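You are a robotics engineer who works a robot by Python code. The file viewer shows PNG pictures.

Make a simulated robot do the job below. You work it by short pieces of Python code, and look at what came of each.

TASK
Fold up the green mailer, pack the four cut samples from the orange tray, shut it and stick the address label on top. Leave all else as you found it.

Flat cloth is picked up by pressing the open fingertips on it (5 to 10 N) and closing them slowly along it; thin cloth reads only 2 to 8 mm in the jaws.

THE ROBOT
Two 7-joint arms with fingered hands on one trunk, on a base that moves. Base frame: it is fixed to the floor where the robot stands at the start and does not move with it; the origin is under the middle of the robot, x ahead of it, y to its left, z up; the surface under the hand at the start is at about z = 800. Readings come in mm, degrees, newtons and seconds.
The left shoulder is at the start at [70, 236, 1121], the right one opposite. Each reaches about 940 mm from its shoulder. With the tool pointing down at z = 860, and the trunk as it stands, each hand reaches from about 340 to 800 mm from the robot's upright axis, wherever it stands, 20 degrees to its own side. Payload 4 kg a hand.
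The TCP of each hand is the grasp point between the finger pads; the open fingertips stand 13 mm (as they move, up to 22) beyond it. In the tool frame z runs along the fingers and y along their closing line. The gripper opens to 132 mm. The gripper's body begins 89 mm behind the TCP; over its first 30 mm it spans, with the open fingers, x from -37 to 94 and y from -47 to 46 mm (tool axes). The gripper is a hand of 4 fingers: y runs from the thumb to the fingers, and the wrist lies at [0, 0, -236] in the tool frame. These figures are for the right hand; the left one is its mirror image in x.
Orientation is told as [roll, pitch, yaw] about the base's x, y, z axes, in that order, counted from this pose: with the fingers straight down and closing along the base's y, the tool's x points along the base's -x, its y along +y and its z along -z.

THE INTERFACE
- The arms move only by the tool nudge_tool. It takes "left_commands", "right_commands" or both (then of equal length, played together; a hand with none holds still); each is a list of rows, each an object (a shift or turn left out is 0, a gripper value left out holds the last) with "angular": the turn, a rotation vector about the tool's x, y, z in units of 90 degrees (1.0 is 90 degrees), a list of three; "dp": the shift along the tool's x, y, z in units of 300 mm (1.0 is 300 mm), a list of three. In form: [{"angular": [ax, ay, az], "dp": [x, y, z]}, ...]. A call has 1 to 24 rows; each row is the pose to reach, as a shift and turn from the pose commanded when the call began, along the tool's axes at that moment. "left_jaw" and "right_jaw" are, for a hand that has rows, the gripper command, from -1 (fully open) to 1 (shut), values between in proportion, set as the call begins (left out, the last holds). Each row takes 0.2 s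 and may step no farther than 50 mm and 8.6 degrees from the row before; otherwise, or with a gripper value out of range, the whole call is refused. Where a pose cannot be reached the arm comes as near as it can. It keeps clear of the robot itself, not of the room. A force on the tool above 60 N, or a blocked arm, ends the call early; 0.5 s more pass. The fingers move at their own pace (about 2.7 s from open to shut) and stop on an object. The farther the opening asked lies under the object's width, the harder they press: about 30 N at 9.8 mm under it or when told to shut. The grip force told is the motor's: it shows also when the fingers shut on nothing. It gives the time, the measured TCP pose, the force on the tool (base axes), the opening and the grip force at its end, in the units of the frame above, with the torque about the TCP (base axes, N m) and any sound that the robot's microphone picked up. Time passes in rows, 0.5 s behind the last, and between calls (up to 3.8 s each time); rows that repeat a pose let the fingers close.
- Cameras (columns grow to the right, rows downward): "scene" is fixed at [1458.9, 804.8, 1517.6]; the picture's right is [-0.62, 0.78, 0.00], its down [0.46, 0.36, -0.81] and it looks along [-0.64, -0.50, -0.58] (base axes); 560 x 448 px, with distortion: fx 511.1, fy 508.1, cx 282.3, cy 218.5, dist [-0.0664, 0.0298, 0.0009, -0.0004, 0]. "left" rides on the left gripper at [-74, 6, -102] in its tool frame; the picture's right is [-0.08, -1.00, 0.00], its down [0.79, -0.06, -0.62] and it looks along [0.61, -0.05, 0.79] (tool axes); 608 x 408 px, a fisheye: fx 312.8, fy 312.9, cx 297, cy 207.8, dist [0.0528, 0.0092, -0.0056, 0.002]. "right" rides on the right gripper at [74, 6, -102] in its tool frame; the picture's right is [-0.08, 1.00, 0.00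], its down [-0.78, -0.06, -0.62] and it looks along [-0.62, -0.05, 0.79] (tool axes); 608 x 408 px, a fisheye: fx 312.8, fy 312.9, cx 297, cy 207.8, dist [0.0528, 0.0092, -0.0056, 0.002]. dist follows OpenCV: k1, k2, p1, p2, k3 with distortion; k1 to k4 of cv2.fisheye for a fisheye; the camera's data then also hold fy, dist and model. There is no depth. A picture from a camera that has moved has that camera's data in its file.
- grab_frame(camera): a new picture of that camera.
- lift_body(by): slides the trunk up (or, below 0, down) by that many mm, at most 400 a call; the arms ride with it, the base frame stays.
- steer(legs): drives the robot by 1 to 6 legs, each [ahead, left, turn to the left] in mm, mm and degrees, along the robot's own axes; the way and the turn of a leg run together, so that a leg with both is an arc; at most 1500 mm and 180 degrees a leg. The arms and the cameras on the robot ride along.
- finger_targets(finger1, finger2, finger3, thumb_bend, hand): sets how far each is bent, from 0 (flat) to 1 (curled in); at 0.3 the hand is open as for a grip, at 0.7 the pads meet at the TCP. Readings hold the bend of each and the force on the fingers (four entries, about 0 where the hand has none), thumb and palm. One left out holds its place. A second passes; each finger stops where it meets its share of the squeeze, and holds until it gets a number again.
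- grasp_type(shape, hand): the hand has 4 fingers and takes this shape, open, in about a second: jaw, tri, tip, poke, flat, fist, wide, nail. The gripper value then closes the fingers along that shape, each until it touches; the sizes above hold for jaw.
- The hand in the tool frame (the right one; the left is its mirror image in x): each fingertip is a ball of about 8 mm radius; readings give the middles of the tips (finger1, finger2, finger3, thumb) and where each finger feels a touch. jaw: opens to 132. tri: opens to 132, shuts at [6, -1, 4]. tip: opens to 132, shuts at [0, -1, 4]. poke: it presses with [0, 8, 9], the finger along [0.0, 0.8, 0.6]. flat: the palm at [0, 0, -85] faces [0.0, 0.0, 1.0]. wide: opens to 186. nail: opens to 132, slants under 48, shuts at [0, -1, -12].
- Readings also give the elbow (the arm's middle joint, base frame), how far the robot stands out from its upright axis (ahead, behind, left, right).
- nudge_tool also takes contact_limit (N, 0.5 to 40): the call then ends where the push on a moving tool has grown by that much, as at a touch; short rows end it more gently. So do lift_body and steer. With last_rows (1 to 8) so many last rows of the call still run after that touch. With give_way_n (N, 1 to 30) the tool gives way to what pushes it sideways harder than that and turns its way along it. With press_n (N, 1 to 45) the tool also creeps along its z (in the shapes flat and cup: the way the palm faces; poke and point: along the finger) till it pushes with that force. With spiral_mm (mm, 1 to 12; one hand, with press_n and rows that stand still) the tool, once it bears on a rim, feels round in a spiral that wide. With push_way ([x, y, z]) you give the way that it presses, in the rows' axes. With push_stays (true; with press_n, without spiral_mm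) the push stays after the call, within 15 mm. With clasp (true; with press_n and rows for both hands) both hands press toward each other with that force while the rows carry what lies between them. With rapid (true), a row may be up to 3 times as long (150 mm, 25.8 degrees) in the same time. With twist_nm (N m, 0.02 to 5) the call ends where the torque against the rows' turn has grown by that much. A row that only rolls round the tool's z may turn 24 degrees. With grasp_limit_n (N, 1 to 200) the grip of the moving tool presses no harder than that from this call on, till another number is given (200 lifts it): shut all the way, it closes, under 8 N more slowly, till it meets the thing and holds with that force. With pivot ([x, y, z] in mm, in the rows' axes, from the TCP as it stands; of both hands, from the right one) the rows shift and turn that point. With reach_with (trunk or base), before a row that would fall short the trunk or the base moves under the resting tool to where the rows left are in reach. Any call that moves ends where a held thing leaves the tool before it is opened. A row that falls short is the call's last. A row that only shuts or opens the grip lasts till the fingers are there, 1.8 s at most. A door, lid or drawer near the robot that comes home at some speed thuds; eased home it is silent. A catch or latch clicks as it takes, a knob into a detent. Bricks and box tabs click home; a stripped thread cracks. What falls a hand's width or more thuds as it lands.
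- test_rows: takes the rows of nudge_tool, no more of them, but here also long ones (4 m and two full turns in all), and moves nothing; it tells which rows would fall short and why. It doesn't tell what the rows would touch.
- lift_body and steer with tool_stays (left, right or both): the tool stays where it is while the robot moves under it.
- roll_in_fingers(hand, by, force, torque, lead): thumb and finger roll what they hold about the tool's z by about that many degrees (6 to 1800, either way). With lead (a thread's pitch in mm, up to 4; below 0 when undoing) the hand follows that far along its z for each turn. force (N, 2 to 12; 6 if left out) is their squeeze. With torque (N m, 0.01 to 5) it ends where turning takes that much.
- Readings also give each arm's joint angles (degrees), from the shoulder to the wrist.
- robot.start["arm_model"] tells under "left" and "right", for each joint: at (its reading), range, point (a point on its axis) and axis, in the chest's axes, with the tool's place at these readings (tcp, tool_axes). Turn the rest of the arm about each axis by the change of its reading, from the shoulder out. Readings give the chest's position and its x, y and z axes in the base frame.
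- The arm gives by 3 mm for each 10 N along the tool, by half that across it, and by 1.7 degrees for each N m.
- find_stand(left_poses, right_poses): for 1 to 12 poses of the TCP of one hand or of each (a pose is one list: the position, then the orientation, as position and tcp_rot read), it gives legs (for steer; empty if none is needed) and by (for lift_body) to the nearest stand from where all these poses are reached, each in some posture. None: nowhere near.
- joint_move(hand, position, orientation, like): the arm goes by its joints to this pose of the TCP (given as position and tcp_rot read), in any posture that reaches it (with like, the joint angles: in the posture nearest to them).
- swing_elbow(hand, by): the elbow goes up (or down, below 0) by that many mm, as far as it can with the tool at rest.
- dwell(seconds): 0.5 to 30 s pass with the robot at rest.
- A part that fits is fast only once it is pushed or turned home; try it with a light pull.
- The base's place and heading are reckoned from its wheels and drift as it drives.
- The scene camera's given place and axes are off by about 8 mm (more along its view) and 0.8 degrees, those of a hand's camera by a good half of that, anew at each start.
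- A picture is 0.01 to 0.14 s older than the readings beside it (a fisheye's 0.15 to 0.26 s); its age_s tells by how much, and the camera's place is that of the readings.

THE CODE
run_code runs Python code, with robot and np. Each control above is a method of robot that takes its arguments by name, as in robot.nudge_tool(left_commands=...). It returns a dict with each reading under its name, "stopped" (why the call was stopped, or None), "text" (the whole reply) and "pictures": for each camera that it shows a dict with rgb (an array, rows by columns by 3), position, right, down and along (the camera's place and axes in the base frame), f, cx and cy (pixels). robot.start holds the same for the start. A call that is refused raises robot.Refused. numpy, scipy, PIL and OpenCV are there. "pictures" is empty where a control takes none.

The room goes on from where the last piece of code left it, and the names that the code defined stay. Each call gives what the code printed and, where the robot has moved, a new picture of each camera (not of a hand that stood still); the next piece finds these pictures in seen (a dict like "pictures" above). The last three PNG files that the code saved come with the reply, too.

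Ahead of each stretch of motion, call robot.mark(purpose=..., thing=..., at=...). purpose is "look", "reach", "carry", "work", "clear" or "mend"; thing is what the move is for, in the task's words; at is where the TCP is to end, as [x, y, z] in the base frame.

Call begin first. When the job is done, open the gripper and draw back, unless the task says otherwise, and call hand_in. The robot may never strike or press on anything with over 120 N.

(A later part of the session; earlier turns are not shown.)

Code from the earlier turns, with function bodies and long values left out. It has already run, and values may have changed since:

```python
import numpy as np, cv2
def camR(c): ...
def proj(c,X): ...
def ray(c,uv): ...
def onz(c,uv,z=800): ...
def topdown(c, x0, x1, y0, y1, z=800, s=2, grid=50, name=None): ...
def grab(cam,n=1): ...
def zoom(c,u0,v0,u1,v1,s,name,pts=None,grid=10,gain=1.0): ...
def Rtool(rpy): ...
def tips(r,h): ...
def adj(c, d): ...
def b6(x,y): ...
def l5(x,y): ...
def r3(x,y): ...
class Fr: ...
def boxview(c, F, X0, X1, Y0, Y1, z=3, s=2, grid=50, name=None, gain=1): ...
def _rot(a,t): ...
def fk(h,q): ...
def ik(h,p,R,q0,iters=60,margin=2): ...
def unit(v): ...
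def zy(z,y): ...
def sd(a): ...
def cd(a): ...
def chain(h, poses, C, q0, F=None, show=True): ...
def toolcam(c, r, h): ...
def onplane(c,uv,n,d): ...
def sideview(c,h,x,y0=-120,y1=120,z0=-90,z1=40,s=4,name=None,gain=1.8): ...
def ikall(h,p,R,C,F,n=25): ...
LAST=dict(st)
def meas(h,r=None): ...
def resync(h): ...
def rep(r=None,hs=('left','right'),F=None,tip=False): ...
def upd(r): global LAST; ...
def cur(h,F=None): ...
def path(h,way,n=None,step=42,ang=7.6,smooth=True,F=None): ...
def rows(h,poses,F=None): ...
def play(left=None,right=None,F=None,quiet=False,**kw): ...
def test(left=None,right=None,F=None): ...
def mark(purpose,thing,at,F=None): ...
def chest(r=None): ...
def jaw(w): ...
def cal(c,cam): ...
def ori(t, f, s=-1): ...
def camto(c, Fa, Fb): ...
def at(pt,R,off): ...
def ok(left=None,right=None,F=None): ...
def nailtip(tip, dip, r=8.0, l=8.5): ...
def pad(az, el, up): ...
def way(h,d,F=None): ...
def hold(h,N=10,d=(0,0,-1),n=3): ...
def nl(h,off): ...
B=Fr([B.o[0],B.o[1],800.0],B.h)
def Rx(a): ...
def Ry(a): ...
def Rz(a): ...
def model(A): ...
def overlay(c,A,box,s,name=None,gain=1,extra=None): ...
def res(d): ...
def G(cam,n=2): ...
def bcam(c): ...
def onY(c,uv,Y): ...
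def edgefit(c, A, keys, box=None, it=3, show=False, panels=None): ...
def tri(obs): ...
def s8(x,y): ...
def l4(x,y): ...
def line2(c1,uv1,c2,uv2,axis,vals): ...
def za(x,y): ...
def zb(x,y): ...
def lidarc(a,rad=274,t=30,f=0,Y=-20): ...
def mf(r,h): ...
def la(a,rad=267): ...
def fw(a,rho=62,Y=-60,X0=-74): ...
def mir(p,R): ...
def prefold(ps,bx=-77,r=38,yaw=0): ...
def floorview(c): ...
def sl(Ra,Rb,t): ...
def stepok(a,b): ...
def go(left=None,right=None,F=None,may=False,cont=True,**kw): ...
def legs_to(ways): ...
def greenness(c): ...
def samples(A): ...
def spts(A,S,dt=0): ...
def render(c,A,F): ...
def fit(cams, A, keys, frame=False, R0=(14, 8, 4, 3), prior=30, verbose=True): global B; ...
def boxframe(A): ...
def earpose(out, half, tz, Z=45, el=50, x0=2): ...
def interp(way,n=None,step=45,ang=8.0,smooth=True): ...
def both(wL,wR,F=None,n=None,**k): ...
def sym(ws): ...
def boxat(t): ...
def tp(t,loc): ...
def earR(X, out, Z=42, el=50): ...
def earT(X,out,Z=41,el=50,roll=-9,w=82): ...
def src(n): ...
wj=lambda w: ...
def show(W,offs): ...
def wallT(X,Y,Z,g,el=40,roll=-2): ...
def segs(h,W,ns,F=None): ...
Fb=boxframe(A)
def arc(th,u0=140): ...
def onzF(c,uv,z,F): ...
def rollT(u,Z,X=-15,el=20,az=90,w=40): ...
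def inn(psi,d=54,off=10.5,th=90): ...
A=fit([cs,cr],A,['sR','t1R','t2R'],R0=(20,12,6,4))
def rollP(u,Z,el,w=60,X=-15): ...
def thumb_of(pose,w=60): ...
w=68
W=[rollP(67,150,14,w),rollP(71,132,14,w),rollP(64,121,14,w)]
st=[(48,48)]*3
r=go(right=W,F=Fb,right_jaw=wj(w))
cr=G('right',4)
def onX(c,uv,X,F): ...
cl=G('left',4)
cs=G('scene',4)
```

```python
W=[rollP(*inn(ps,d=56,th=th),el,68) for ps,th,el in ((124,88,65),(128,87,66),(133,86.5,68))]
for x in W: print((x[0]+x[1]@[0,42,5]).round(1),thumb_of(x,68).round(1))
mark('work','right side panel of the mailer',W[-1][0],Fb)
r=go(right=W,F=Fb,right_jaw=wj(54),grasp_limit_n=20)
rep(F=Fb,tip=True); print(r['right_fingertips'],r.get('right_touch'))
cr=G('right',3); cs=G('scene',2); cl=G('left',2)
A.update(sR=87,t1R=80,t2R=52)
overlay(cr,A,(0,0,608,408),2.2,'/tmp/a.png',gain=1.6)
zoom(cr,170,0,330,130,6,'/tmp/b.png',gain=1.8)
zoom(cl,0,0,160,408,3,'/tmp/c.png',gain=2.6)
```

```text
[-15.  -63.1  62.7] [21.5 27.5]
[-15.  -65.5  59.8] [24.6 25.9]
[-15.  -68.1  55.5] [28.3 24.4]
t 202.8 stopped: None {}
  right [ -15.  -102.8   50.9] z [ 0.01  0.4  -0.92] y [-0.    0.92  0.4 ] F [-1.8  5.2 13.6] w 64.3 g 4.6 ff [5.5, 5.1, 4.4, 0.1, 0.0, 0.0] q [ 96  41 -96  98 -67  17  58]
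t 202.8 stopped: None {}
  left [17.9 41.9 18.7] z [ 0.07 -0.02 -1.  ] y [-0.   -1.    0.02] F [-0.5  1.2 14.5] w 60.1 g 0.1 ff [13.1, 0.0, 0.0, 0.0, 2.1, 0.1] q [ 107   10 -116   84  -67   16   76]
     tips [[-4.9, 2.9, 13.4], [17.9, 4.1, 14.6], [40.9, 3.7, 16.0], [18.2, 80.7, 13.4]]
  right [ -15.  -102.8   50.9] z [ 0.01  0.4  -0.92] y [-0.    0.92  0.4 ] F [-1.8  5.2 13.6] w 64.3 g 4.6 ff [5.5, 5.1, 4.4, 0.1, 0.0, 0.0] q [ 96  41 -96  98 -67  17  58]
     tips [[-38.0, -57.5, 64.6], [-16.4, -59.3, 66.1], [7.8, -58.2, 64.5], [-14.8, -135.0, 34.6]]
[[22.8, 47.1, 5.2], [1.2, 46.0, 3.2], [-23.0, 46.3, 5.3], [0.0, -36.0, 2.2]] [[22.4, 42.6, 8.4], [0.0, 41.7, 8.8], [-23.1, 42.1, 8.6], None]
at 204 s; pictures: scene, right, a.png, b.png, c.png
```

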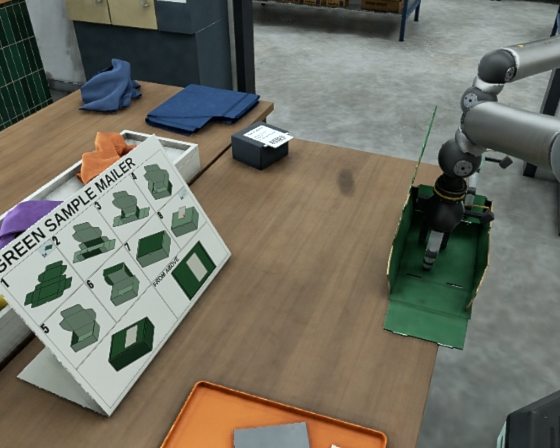

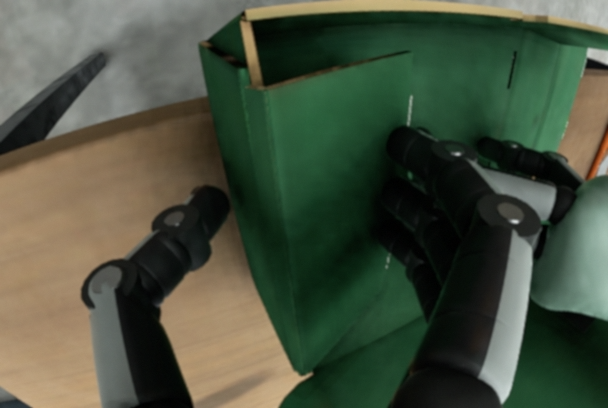

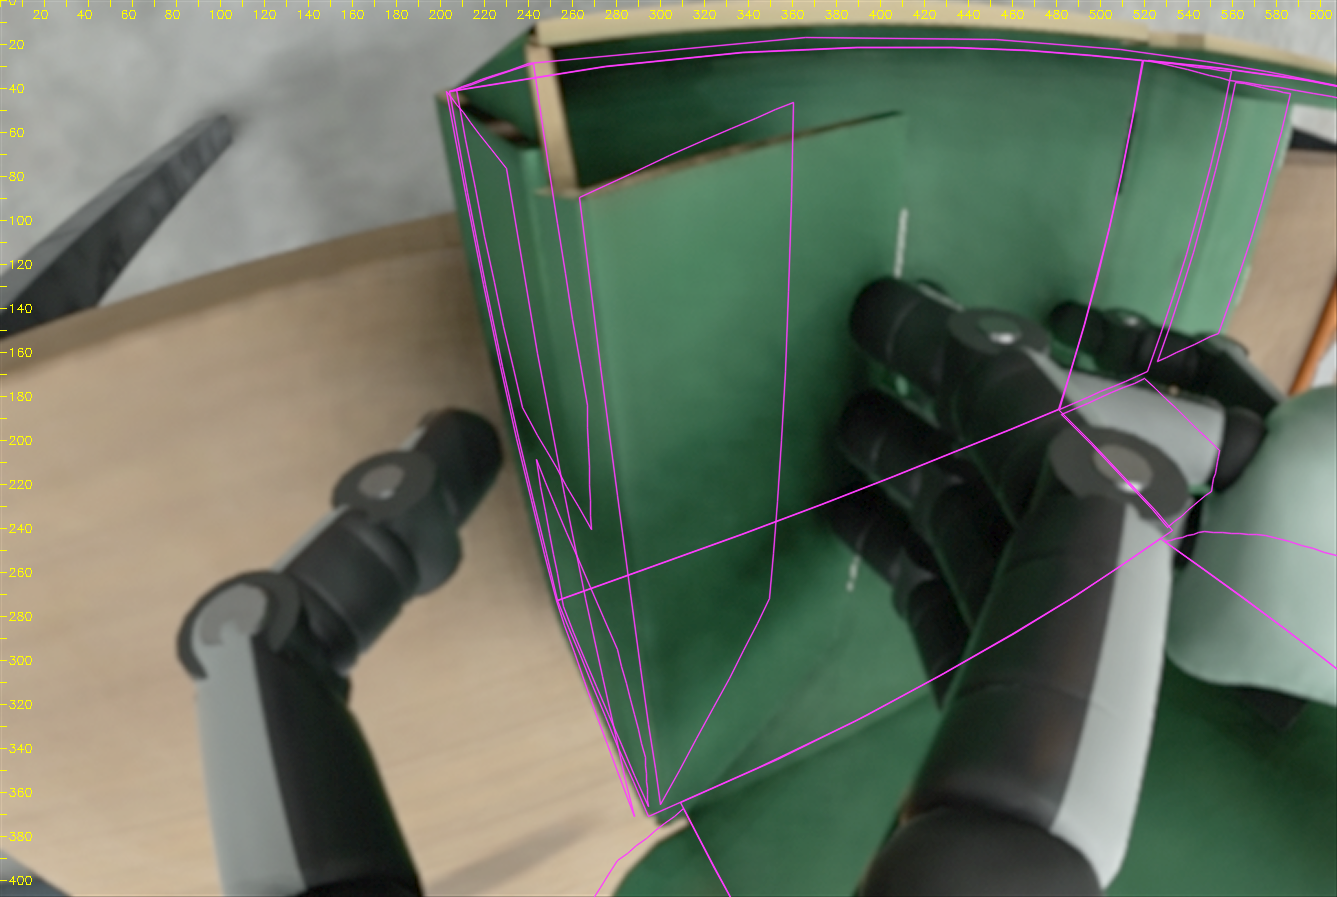

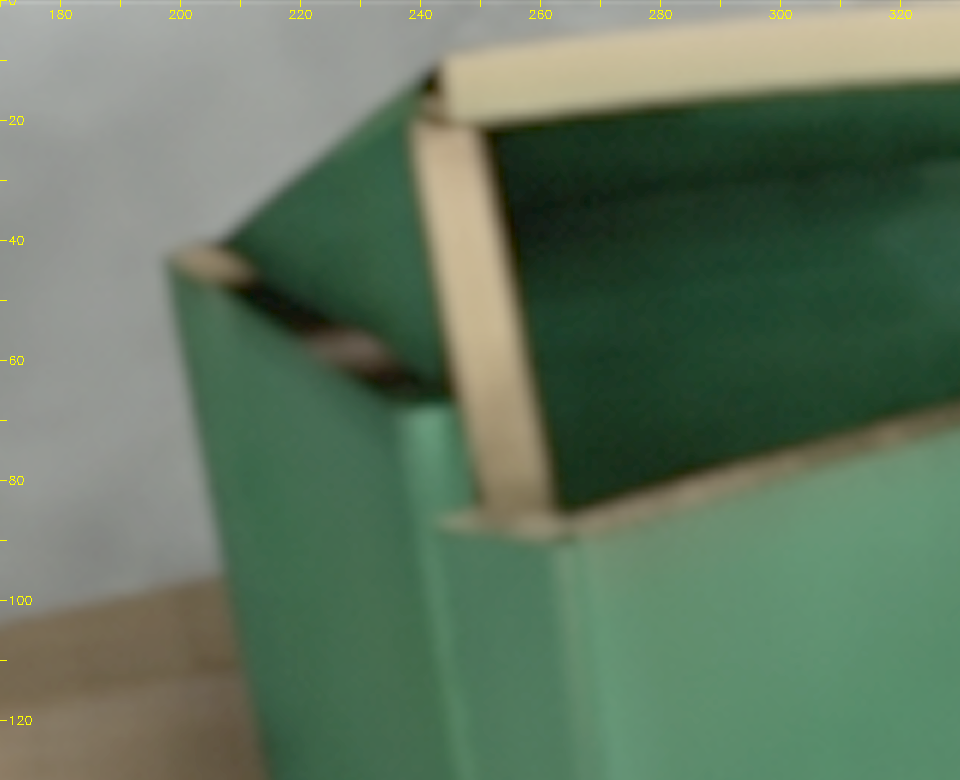

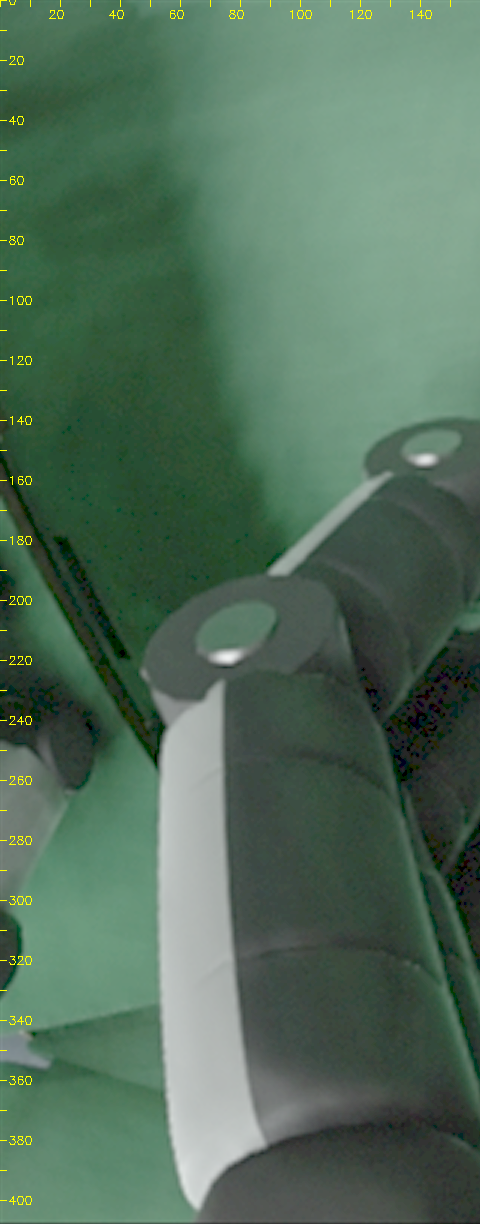

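```python
FT=np.array([[6,11,5,26,-14,40,-41],[34,25,5,38.5,-15,48,-46],[60,38,5,46,-18,51,-47],[132,74,5,68,-19,58,-48],[186,103,-13,89,-33,70,-56]],float)
def finger_pts(w,sgn):
    v=np.array([np.interp(w,FT[:,0],FT[:,i]) for i in range(1,7)]); J=np.array([v[0:2],v[2:4],v[4:6],[34,-87]])
    if sgn<0: J=J*[-1,1]+[-2,-1]
    out=[]
    for a,b,rr,n in ((0,1,8.5,3),(1,2,9.5,4),(2,3,11,5)):
        for t in np.linspace(0,1,n,endpoint=False): out.append((*(J[a]*(1-t)+J[b]*t),8 if (a==0 and t==0) else rr))
    return out
def spheres(h,w,wt=None):
    S=[];N=[]; sx=1 if h=='right' else -1
    for i,x in enumerate((23,0,-23)):
        for k,(y,z,rr) in enumerate(finger_pts(w,1)): S.append((x*sx,y,z,rr)); N.append(f'f{i+1}.{k}')
    for k,(y,z,rr) in enumerate(finger_pts(w if wt is None else wt,-1)): S.append((0,y,z,rr)); N.append(f'th.{k}')
    for x in (-14,14):
        for y in (-22,0,22): S.append((x,y,-108,24)); N.append('palm')
    for z,rr in ((-130,36),(-155,33),(-185,35),(-236,48)): S.append((0,0,z,rr)); N.append('wrist')
    for x,z,rr in ((50,-118,8),(62,-114,8),(80,-108,17)): S.append((x*sx,6,z,rr)); N.append('cam')
    return np.array(S,float),N
def polydist(P,Q):
    n=unit(np.cross(Q[1]-Q[0],Q[-1]-Q[0])); dn=(P-Q[0])@n; c=Q.mean(0); inside=np.ones(len(P),bool); de=np.full(len(P),1e9)
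    for i in range(len(Q)):
        a,b=Q[i],Q[(i+1)%len(Q)]; e=b-a; m=np.cross(n,e); m*=np.sign((c-a)@m); inside&=((P-a)@m>=0)
        t=np.clip((P-a)@e/(e@e),0,1); de=np.minimum(de,np.linalg.norm(P-a-t[:,None]*e,axis=1))
    return np.where(inside,abs(dn),de)
def clear(h,poses,ws,A_,F=None,lim=8,skip=(),other=None,every=True):
    F=F or Fb; M={k:F.l(B.w(v)) for k,v in model(A_).items() if k not in skip}
    ws=np.broadcast_to(ws,len(poses)) if np.ndim(ws)==0 else ws
    for i,((p,R),w) in enumerate(zip(poses,ws)):
        S,N=spheres(h,w); P=p+S[:,:3]@R.T; msg=[]
        for k,Q in M.items():
            d=polydist(P,Q)-S[:,3]-1.5; j=d.argmin()
            if d[j]<lim: msg.append(f'{k}:{N[j]} {d[j]:.0f}')
        d=P[:,2]-S[:,3]; j=d.argmin()
        if d[j]<lim: msg.append(f'table:{N[j]} {d[j]:.0f}')
        if other is not None:
            (p2,R2),w2=other[min(i,len(other)-1)]; S2,N2=spheres('left' if h=='right' else 'right',w2); P2=p2+S2[:,:3]@R2.T
            d=np.linalg.norm(P[:,None]-P2[None],axis=2)-S[:,3,None]-S2[None,:,3]; a,b=np.unravel_index(d.argmin(),d.shape)
            if d[a,b]<lim+8: msg.append(f'hands:{N[a]}/{N2[b]} {d[a,b]:.0f}')
        if msg or every: print(i,np.round(p).astype(int),'w%.0f'%w,'; '.join(msg))
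def wseq(w0,w1,n,v=52): return [w0+np.sign(w1-w0)*min(abs(w1-w0),v*0.2*(i+1)) for i in range(n)]
A.update(x=-87,y=-19,yaw=4.4,F=82.3,Bk=79,sR=90,t1R=30,t2R=85,eFL=0,eFR=93,eBR=93)
def wallL(X,Y,Z,g=0,el=40,roll=-2): return mir(*wallT(X,-Y,Z,g,el,roll))
p,R=cur('left',Fb); pre=wallL(106,124+42,52+35); Rp=pre[1]
WL=[(p+[-3,22,22],R),(np.array([0,120,70.]),sl(R,Rp,0.25)),(np.array([-4,165,88.]),sl(R,Rp,0.65)),pre]
PL=path('left',WL,F=Fb,step=35)
back=rollP(*inn(111,d=56,th=90),64,68)
clear('left',PL,wseq(60,186,len(PL)),A,other=[(back,68)])
print(ok(left=PL,F=Fb))
clear('left',interp([pre,wallL(106,124,52)],n=5),186,A)
```

```text
0 [15 63 35] w70 
1 [10 82 49] w81 
2 [  5 100  60] w91 
3 [  1 114  67] w102 
4 [ -1 126  73] w112 
5 [ -2 137  77] w122 
6 [ -3 148  82] w133 
7 [ -3 156  85] w143 wF:f1.0 7
8 [ -4 162  87] w154 
9 [ -4 165  88] w164 
10 [ -4 165  88] w174 
11 [ -3 165  86] w185 
12 [ -2 164  84] w186 
13 [  0 162  80] w186 
14 [  2 158  76] w186 eFL:f1.1 7
True
0 [  2 150  69] w186 eFL:f1.2 1
1 [  2 142  62] w186 eFL:f1.3 -6; eBL:th.1 5
2 [  2 133  55] w186 eFL:f1.3 -9; eBL:th.3 -1
3 [  2 125  48] w186 wF:f3.1 6; eFL:f2.3 -9; eBL:th.3 -7
4 [  2 116  41] w186 wF:f3.2 0; eFL:f1.4 -10; eBL:th.4 -10
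at 206 s; pictures: scene
```

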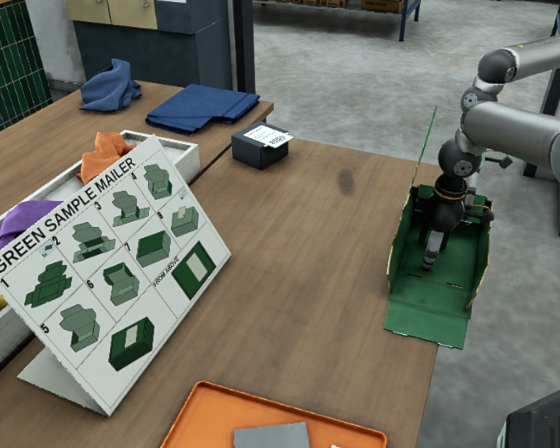

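```python
p,R=cur('left',Fb); pre=wallL(106,124+44,52+37); Rp=pre[1]
WL=[(p+[-2,12,16],R),(np.array([6,100,70.]),sl(R,Rp,0.22)),(np.array([2,150,100.]),sl(R,Rp,0.55)),(np.array([0,172,95.]),sl(R,Rp,0.85)),pre]
PL=[WL[0]]+interp(WL,step=35)
PR=path('right',[back],n=2,F=Fb)
clear('left',PL,wseq(60,186,len(PL)),A,other=[(back,68)],every=False)
mark('mend','front and back walls of the mailer',pre[0],Fb)
r=go(left=PL,right=PR,F=Fb,left_jaw=-1,right_jaw=wj(68))
rep(F=Fb,tip=True)
cr=G('right',2); cs=G('scene',3); cl=G('left',3)
A.update(t2R=75)
A=fit([cs,cl],A,['x','y','yaw','F','Bk','lid','tuck','eFL','eBL'])
overlay(cl,A,(0,0,608,408),2.2,'/tmp/a.png',gain=1.6)
overlay(cs,A,(370,90,520,360),4,'/tmp/c.png',gain=1.4)
```

```text
t 210.2 stopped: None {}
  left [  2.3 161.5  77.1] z [ 0.   -0.76 -0.65] y [-1.    0.02 -0.03] F [0.3 0.4 0.8] w 185.2 g 0.1 ff [0.0, 0.0, 0.0, 0.0, 0.0, 0.0] q [ 108   56 -122   99  -29   39  -31]
  right [ -15.5 -102.8   55. ] z [-0.01  0.42 -0.91] y [0.01 0.91 0.42] F [-0.5 -1.   0.9] w 68.3 g 0.1 ff [0.5, 0.5, 0.7, 0.0, 0.0, 0.0] q [ 96  42 -95  98 -68  19  59]
t 210.2 stopped: None {}
  left [  2.3 161.5  77.1] z [ 0.   -0.76 -0.65] y [-1.    0.02 -0.03] F [0.3 0.4 0.8] w 185.2 g 0.1 ff [0.0, 0.0, 0.0, 0.0, 0.0, 0.0] q [ 108   56 -122   99  -29   39  -31]
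     tips [[-97.9, 187.9, 64.6], [-98.4, 173.1, 82.2], [-101.2, 158.4, 100.4], [104.1, 171.1, 90.2]]
  right [ -15.5 -102.8   55. ] z [-0.01  0.42 -0.91] y [0.01 0.91 0.42] F [-0.5 -1.   0.9] w 68.3 g 0.1 ff [0.5, 0.5, 0.7, 0.0, 0.0, 0.0] q [ 96  42 -95  98 -68  19  59]
     tips [[-37.8, -62.3, 68.7], [-15.7, -61.7, 68.7], [7.0, -62.1, 68.3], [-16.2, -141.1, 34.3]]
{'x': -86.7, 'y': -21.7, 'yaw': 4.6, 'F': 80.3, 'Bk': 78.2, 'lid': 17.8, 'tuck': 5.8, 'eFL': 7.9, 'eBL': 2.5} n [248, 88] rms 0.88
at 210 s; pictures: scene, right, left, a.png, c.png
```

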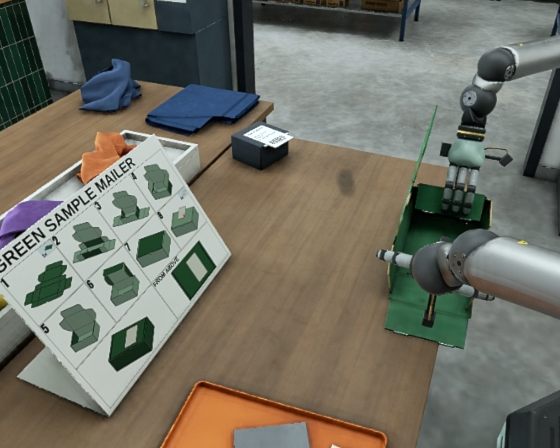

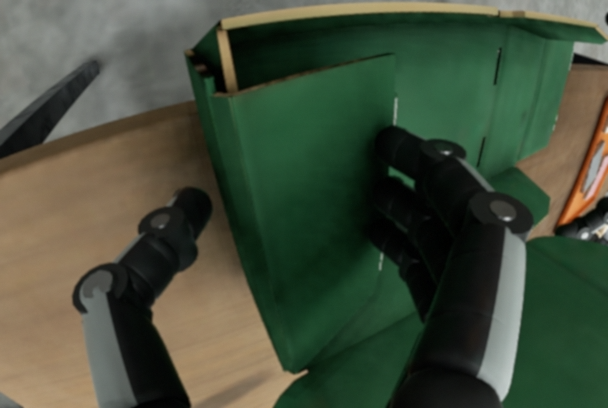

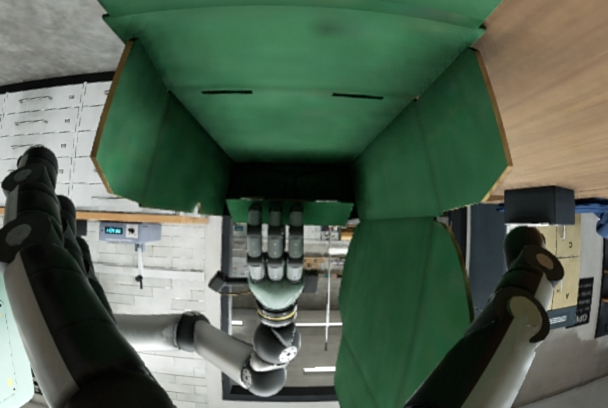

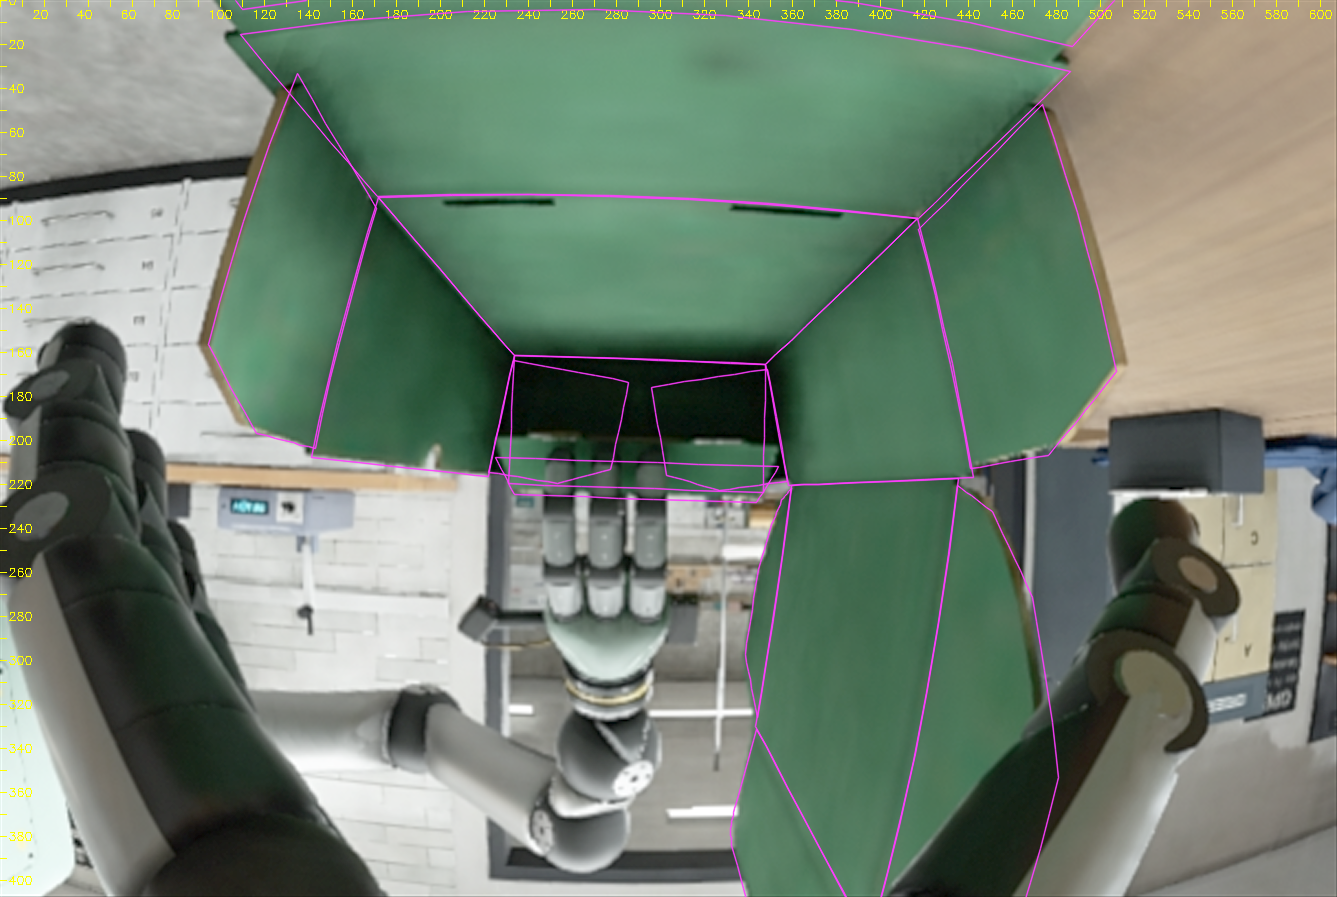

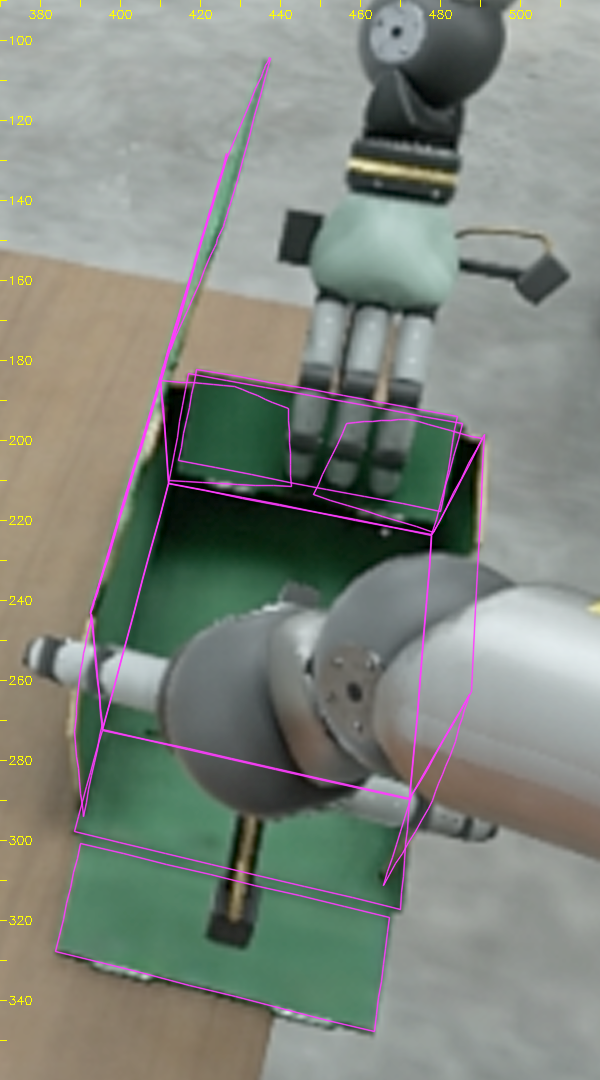

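```python
cl=G('left',8)
im=cl['rgb'].astype(float)
zoom(np.clip(im*6,0,255).astype(np.uint8),215,150,370,235,8,'/tmp/a.png',gain=1.3)
zoom(cl,215,150,370,235,8,'/tmp/b.png',gain=1.6)
print(boxframe(A).l(Fb.w([0,0,0])), boxframe(A).h-Fb.h)
```

```text
[0.7 4.  0. ] 0.011772839528902068
at 210 s; pictures: a.png, b.png
```

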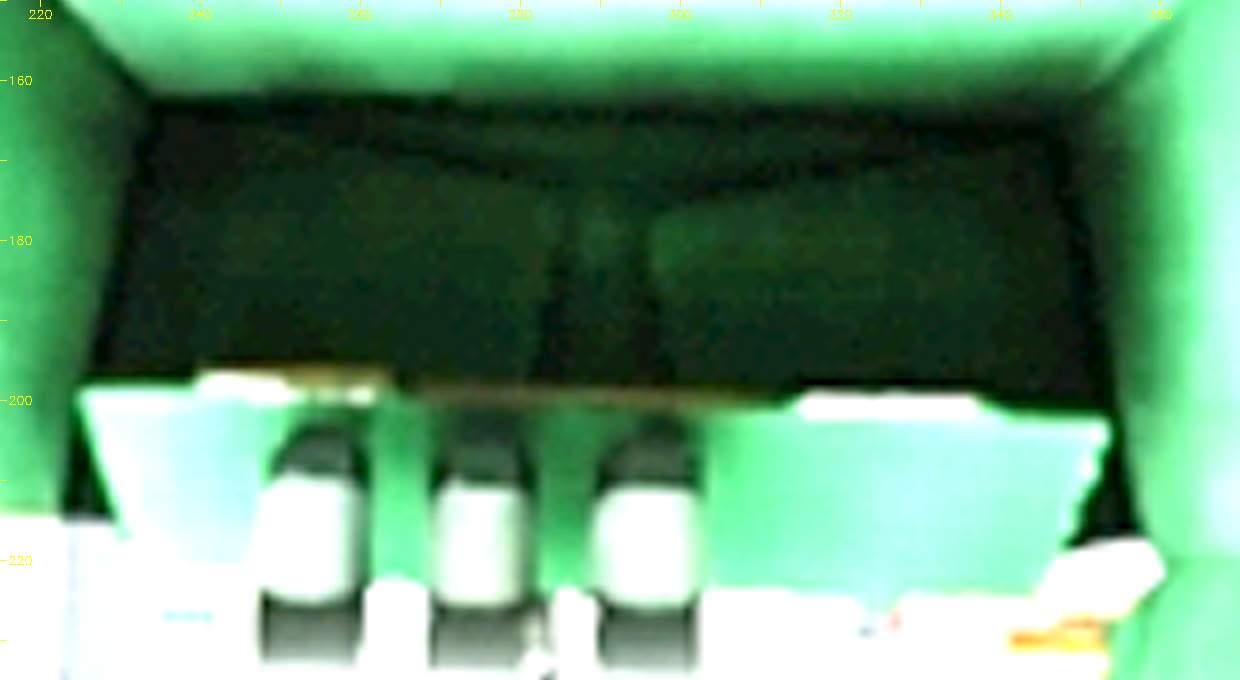

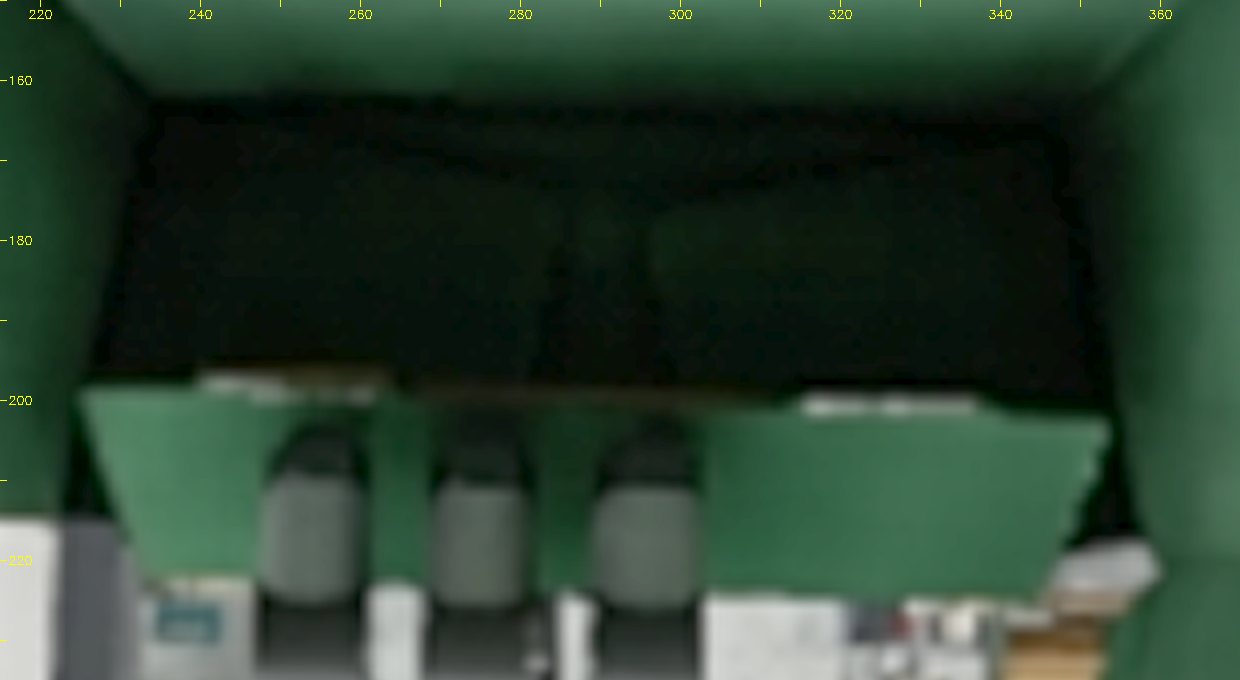

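```python
tgt=wallL(105,121,52)
mark('mend','front and back walls of the mailer',tgt[0],Fb)
r=go(left=path('left',[tgt],n=7,F=Fb),F=Fb)
rep(F=Fb,tip=True,hs=['left']); print(r.get('left_touch'))
cs=G('scene',2); cl=G('left',2)
A=fit([cs,cl],A,['x','y','yaw','F','Bk','lid','tuck','eFL','eBL'])
overlay(cl,A,(0,0,608,408),2.2,'/tmp/a.png',gain=1.6)
```

```text
t 212.1 stopped: None {}
  left [  4.2 117.4  44.7] z [ 0.03 -0.76 -0.65] y [-1.    0.02 -0.06] F [ 2.7  4.6 10.7] w 185.8 g 0.0 ff [0.5, 0.7, 0.1, 0.1, 10.5, 0.0] q [ 102   51 -120  100  -25   32  -30]
t 212.1 stopped: None {}
  left [  4.2 117.4  44.7] z [ 0.03 -0.76 -0.65] y [-1.    0.02 -0.06] F [ 2.7  4.6 10.7] w 185.8 g 0.0 ff [0.5, 0.7, 0.1, 0.1, 10.5, 0.0] q [ 102   51 -120  100  -25   32  -30]
     tips [[-97.8, 144.0, 29.4], [-99.4, 129.0, 47.8], [-99.9, 113.7, 64.9], [106.4, 128.8, 61.5]]
[[-18.4, 60.1, -50.5], [0.0, 68.4, -44.2], None, [-4.4, -81.2, -36.9]]
{'x': -88.8, 'y': -26.8, 'yaw': 4.6, 'F': 87.9, 'Bk': 76.7, 'lid': 19.3, 'tuck': 13.8, 'eFL': 30.8, 'eBL': 7.1} n [293, 56] rms 1.01
at 212 s; pictures: scene, left, a.png
```

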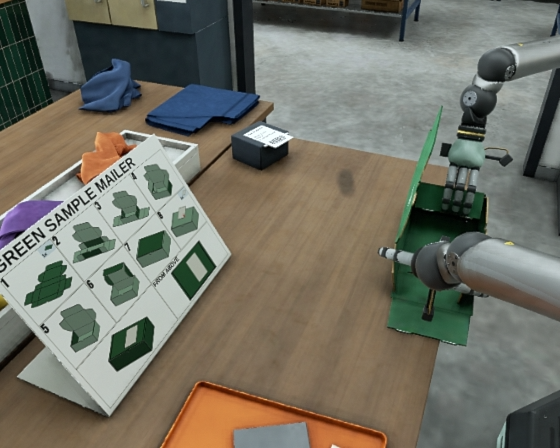

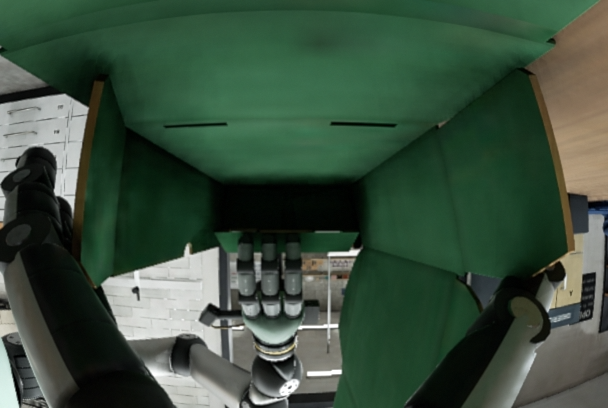

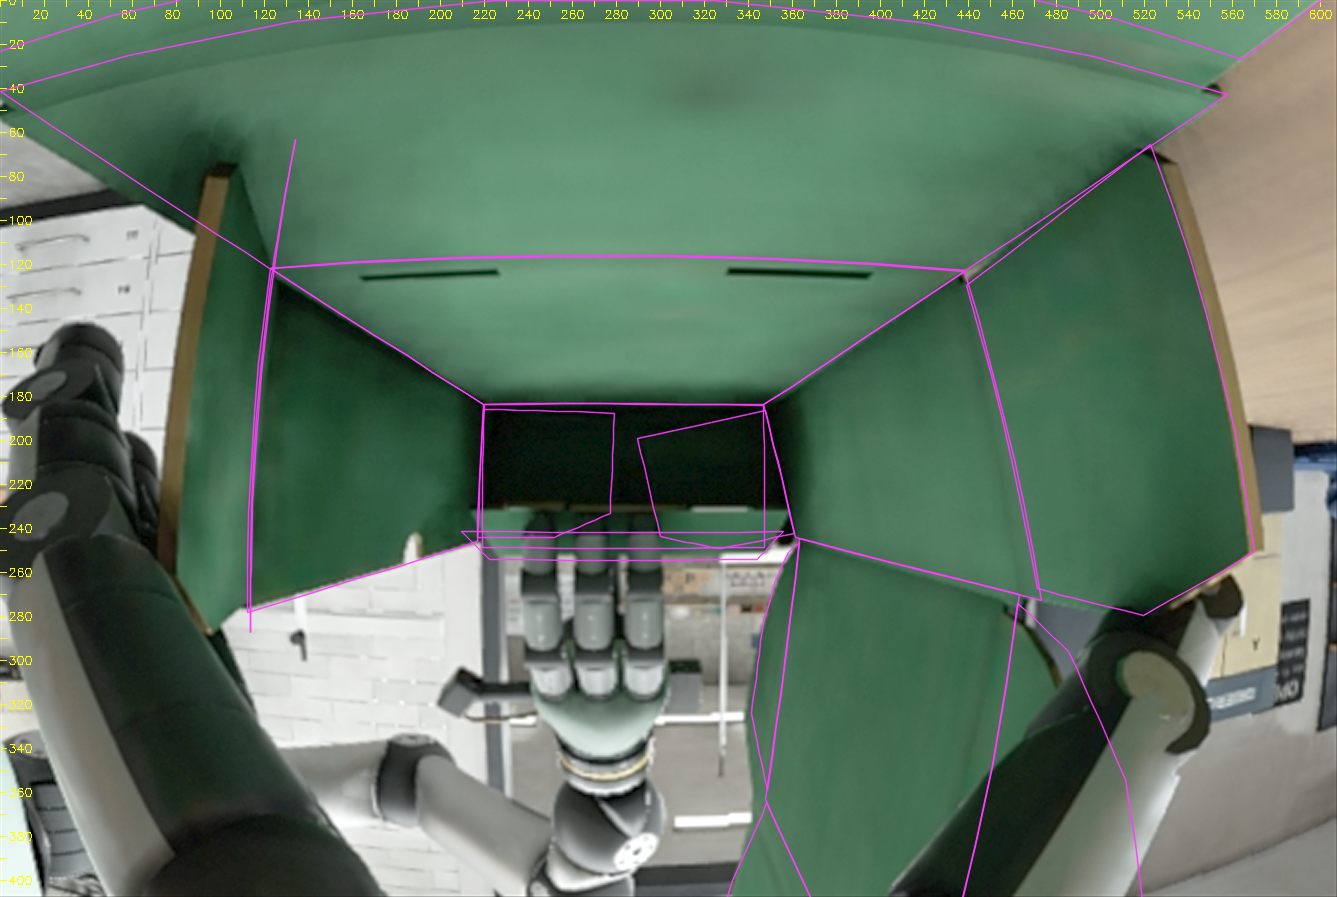

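```python
tgt=wallL(105-5.5,121+5,52+11)
r=go(left=path('left',[tgt],n=3,F=Fb)+[tgt],F=Fb,left_jaw=wj(155),grasp_limit_n=10)
rep(F=Fb,tip=True); print(r.get('left_touch'),r['left_fingertips'])
cs=G('scene',2); cl=G('left',4); cr=G('right',2)
A.update(Bk=87,eFL=15,tuck=4)
A=fit([cs,cl],A,['x','y','yaw','F','Bk','lid','tuck','eFL','eBL'])
overlay(cl,A,(0,0,608,408),2.2,'/tmp/a.png',gain=1.6)
overlay(cr,A,(0,0,608,408),2.2,'/tmp/b.png',gain=1.6)
```

```text
t 213.9 stopped: None {}
  left [ -3.5 121.3  50.4] z [ 0.01 -0.76 -0.65] y [-1.    0.02 -0.04] F [0.3 0.8 1.2] w 175.6 g 4.8 ff [0.5, 0.0, 0.1, 0.0, 2.1, 0.1] q [ 105   52 -122  101  -24   33  -28]
t 213.9 stopped: None {}
  left [ -3.5 121.3  50.4] z [ 0.01 -0.76 -0.65] y [-1.    0.02 -0.04] F [0.3 0.8 1.2] w 175.6 g 4.8 ff [0.5, 0.0, 0.1, 0.0, 2.1, 0.1] q [ 105   52 -122  101  -24   33  -28]
     tips [[-89.7, 141.0, 32.1], [-103.7, 131.2, 52.6], [-91.7, 111.3, 67.2], [96.3, 129.1, 62.9]]
  right [ -15.8 -102.8   54.9] z [-0.01  0.42 -0.91] y [0.01 0.91 0.42] F [-0.3 -0.1  1.1] w 68.3 g 0.1 ff [0.0, 0.0, 0.8, 0.0, 0.6, 0.1] q [ 97  42 -97  98 -67  19  59]
     tips [[-38.1, -62.3, 68.4], [-16.3, -62.3, 68.1], [7.5, -62.0, 66.0], [-15.7, -141.4, 33.8]]
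[[-23.0, 61.5, -44.6], None, None, [-5.5, -80.1, -33.2]] [[-22.9, 87.2, -3.9], [-0.4, 100.2, -9.9], [23.1, 87.2, -4.3], [0.0, -100.1, -13.1]]
{'x': -84.5, 'y': -26.2, 'yaw': 5.9, 'F': 84.7, 'Bk': 85.1, 'lid': 20.5, 'tuck': 0.6, 'eFL': 17.4, 'eBL': 7.7} n [203, 72] rms 0.88
at 214 s; pictures: scene, left, a.png, b.png
```

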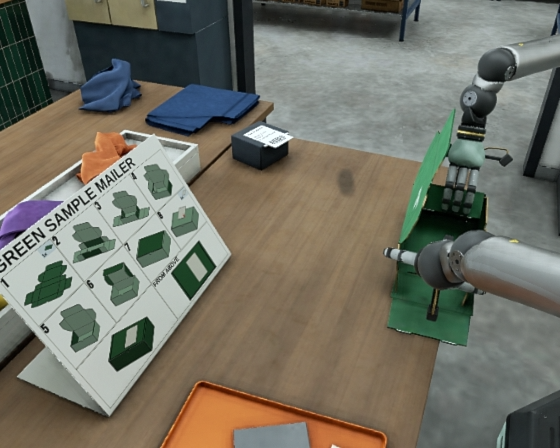

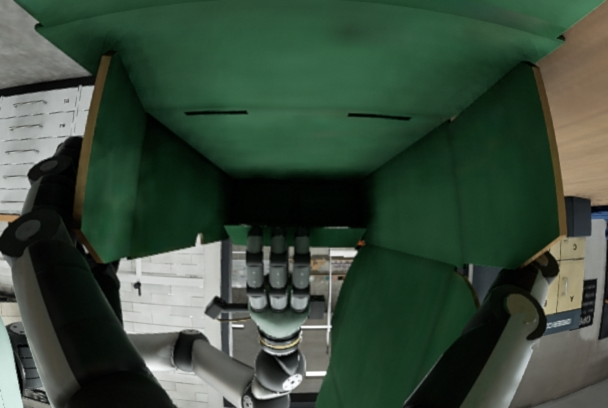

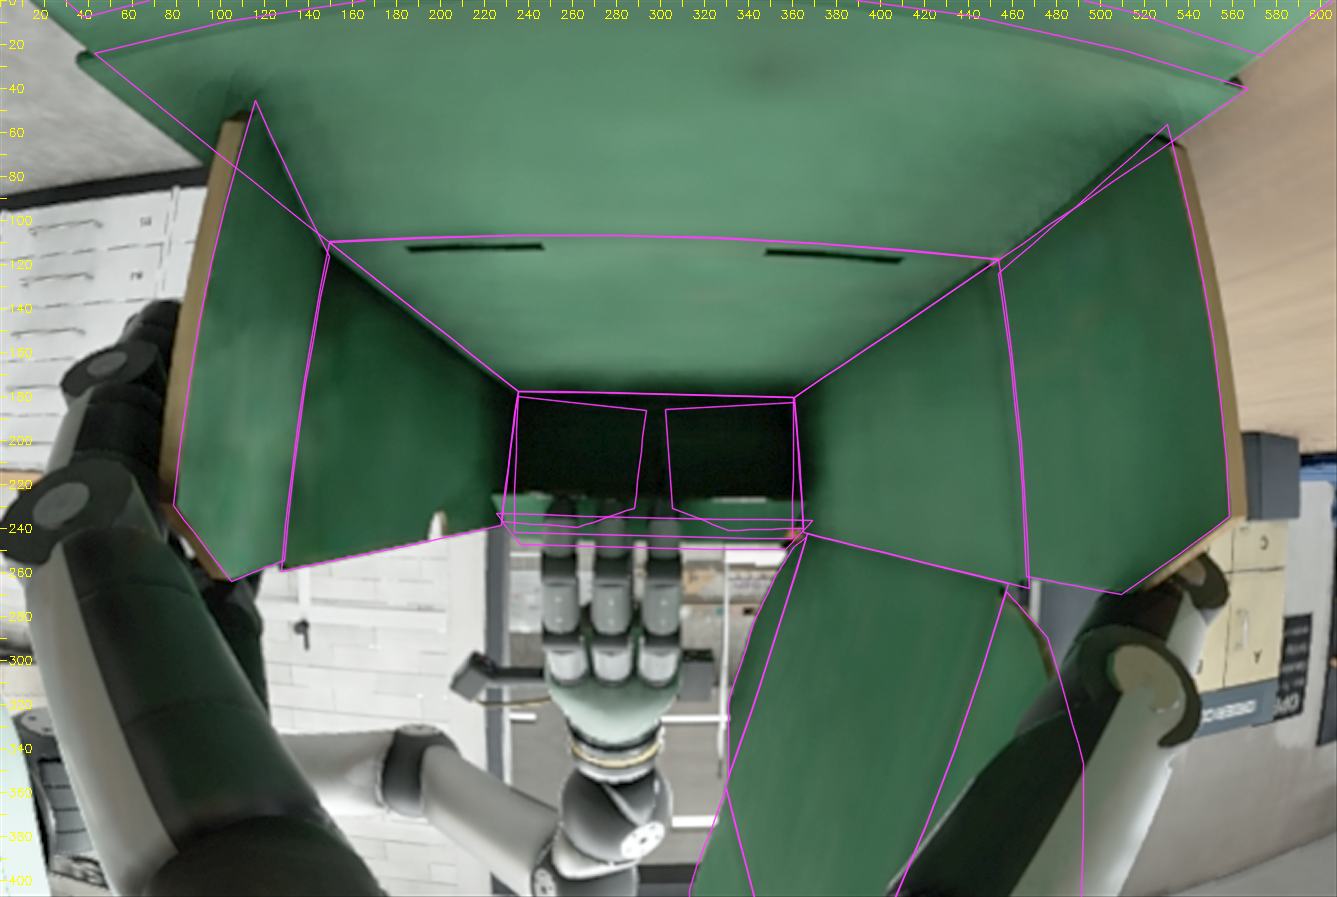

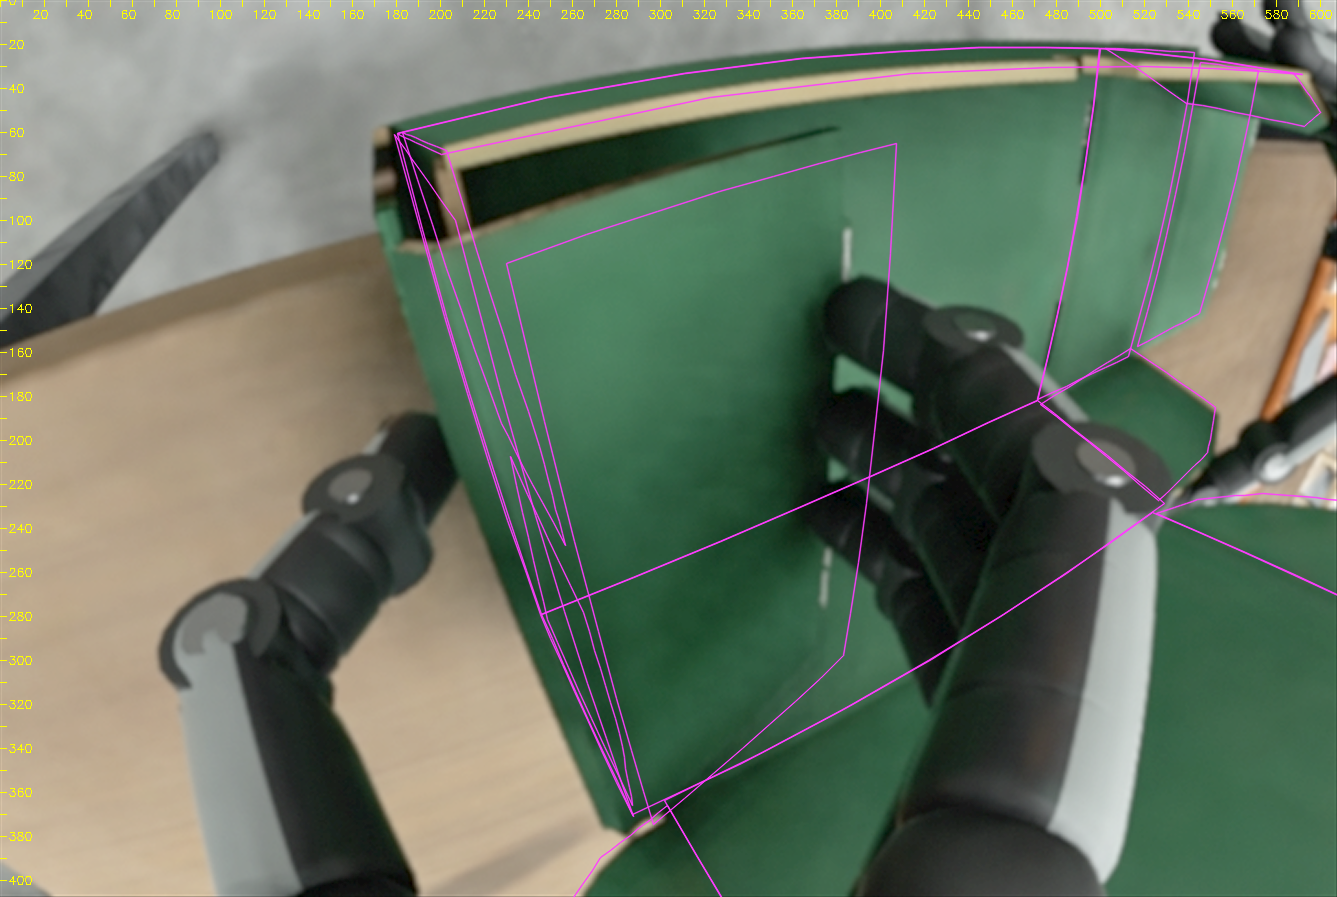

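```python
cr=G('right',4)
A=fit([cs,cl,cr],dict(A,sR=84,t1R=45,t2R=75),['x','y','yaw','F','Bk','lid'])
Fb=boxframe(A)
zoom(cr,150,40,410,180,5,'/tmp/a.png',gain=1.8)
rep(F=Fb,tip=True)
print(Fb.l(np.array(cr['position'])))
for uv,X in (((172,96),-77),((180,112),-72),((200,113),-72),((384,58),-70),((170,59),-77)):
    print(uv,onX(cr,uv,X,Fb).round(1))
print(LAST['left_bend'],LAST['right_bend'],LAST.get('right_touch'))
from scipy.optimize import least_squares
def tri2(obs,F):
    Aa=np.zeros((3,3)); b=np.zeros(3)
    for c,uv in obs:
        o=F.l(np.array(c['position'],float)); d=unit((ray(c,np.array(uv,float))@F.R)[0]); M=np.eye(3)-np.outer(d,d); Aa+=M; b+=M@o
    return np.linalg.solve(Aa,b)
zoom(cl,215,160,380,260,7,'/tmp/b.png',gain=2.2)
```

```text
{'x': -86.5, 'y': -26.2, 'yaw': 5.6, 'F': 86.2, 'Bk': 83.3, 'lid': 22.2} n [206, 78, 107] rms 1.11 
t 213.9 stopped: None {}
  left [ -0.4 129.9  50.4] z [-0.   -0.76 -0.65] y [-1.    0.04 -0.04] F [0.3 0.8 1.2] w 175.6 g 4.8 ff [0.5, 0.0, 0.1, 0.0, 2.1, 0.1] q [ 105   52 -122  101  -24   33  -28]
     tips [[-86.2, 151.1, 32.1], [-100.4, 141.5, 52.6], [-88.7, 121.4, 67.2], [99.6, 136.0, 62.9]]
  right [-16.5 -93.9  54.9] z [ 0.    0.42 -0.91] y [0.02 0.91 0.42] F [-0.4 -0.1  1.1] w 68.3 g 0.1 ff [0.0, 0.0, 0.8, 0.0, 0.6, 0.1] q [ 97  42 -97  98 -67  19  59]
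     tips [[-38.1, -53.1, 68.4], [-16.3, -53.4, 68.1], [7.5, -53.6, 66.0], [-17.0, -132.6, 33.8]]
[ -94.6 -125.6  153.1]
(172, 96) [ -77.  -125.4   79.4]
(180, 112) [ -72.  -124.6   76.9]
(200, 113) [ -72.  -120.3   82.3]
(384, 58) [-70.  -51.2  60.6]
(170, 59) [ -77.  -121.9   13.9]
[0.18, 0.05, 0.18, 0.0] [0.49, 0.49, 0.49, 0.5] [None, None, [-23.5, 37.3, 10.9], [0.8, -35.5, 6.3]]
at 214 s; pictures: a.png, b.png
```

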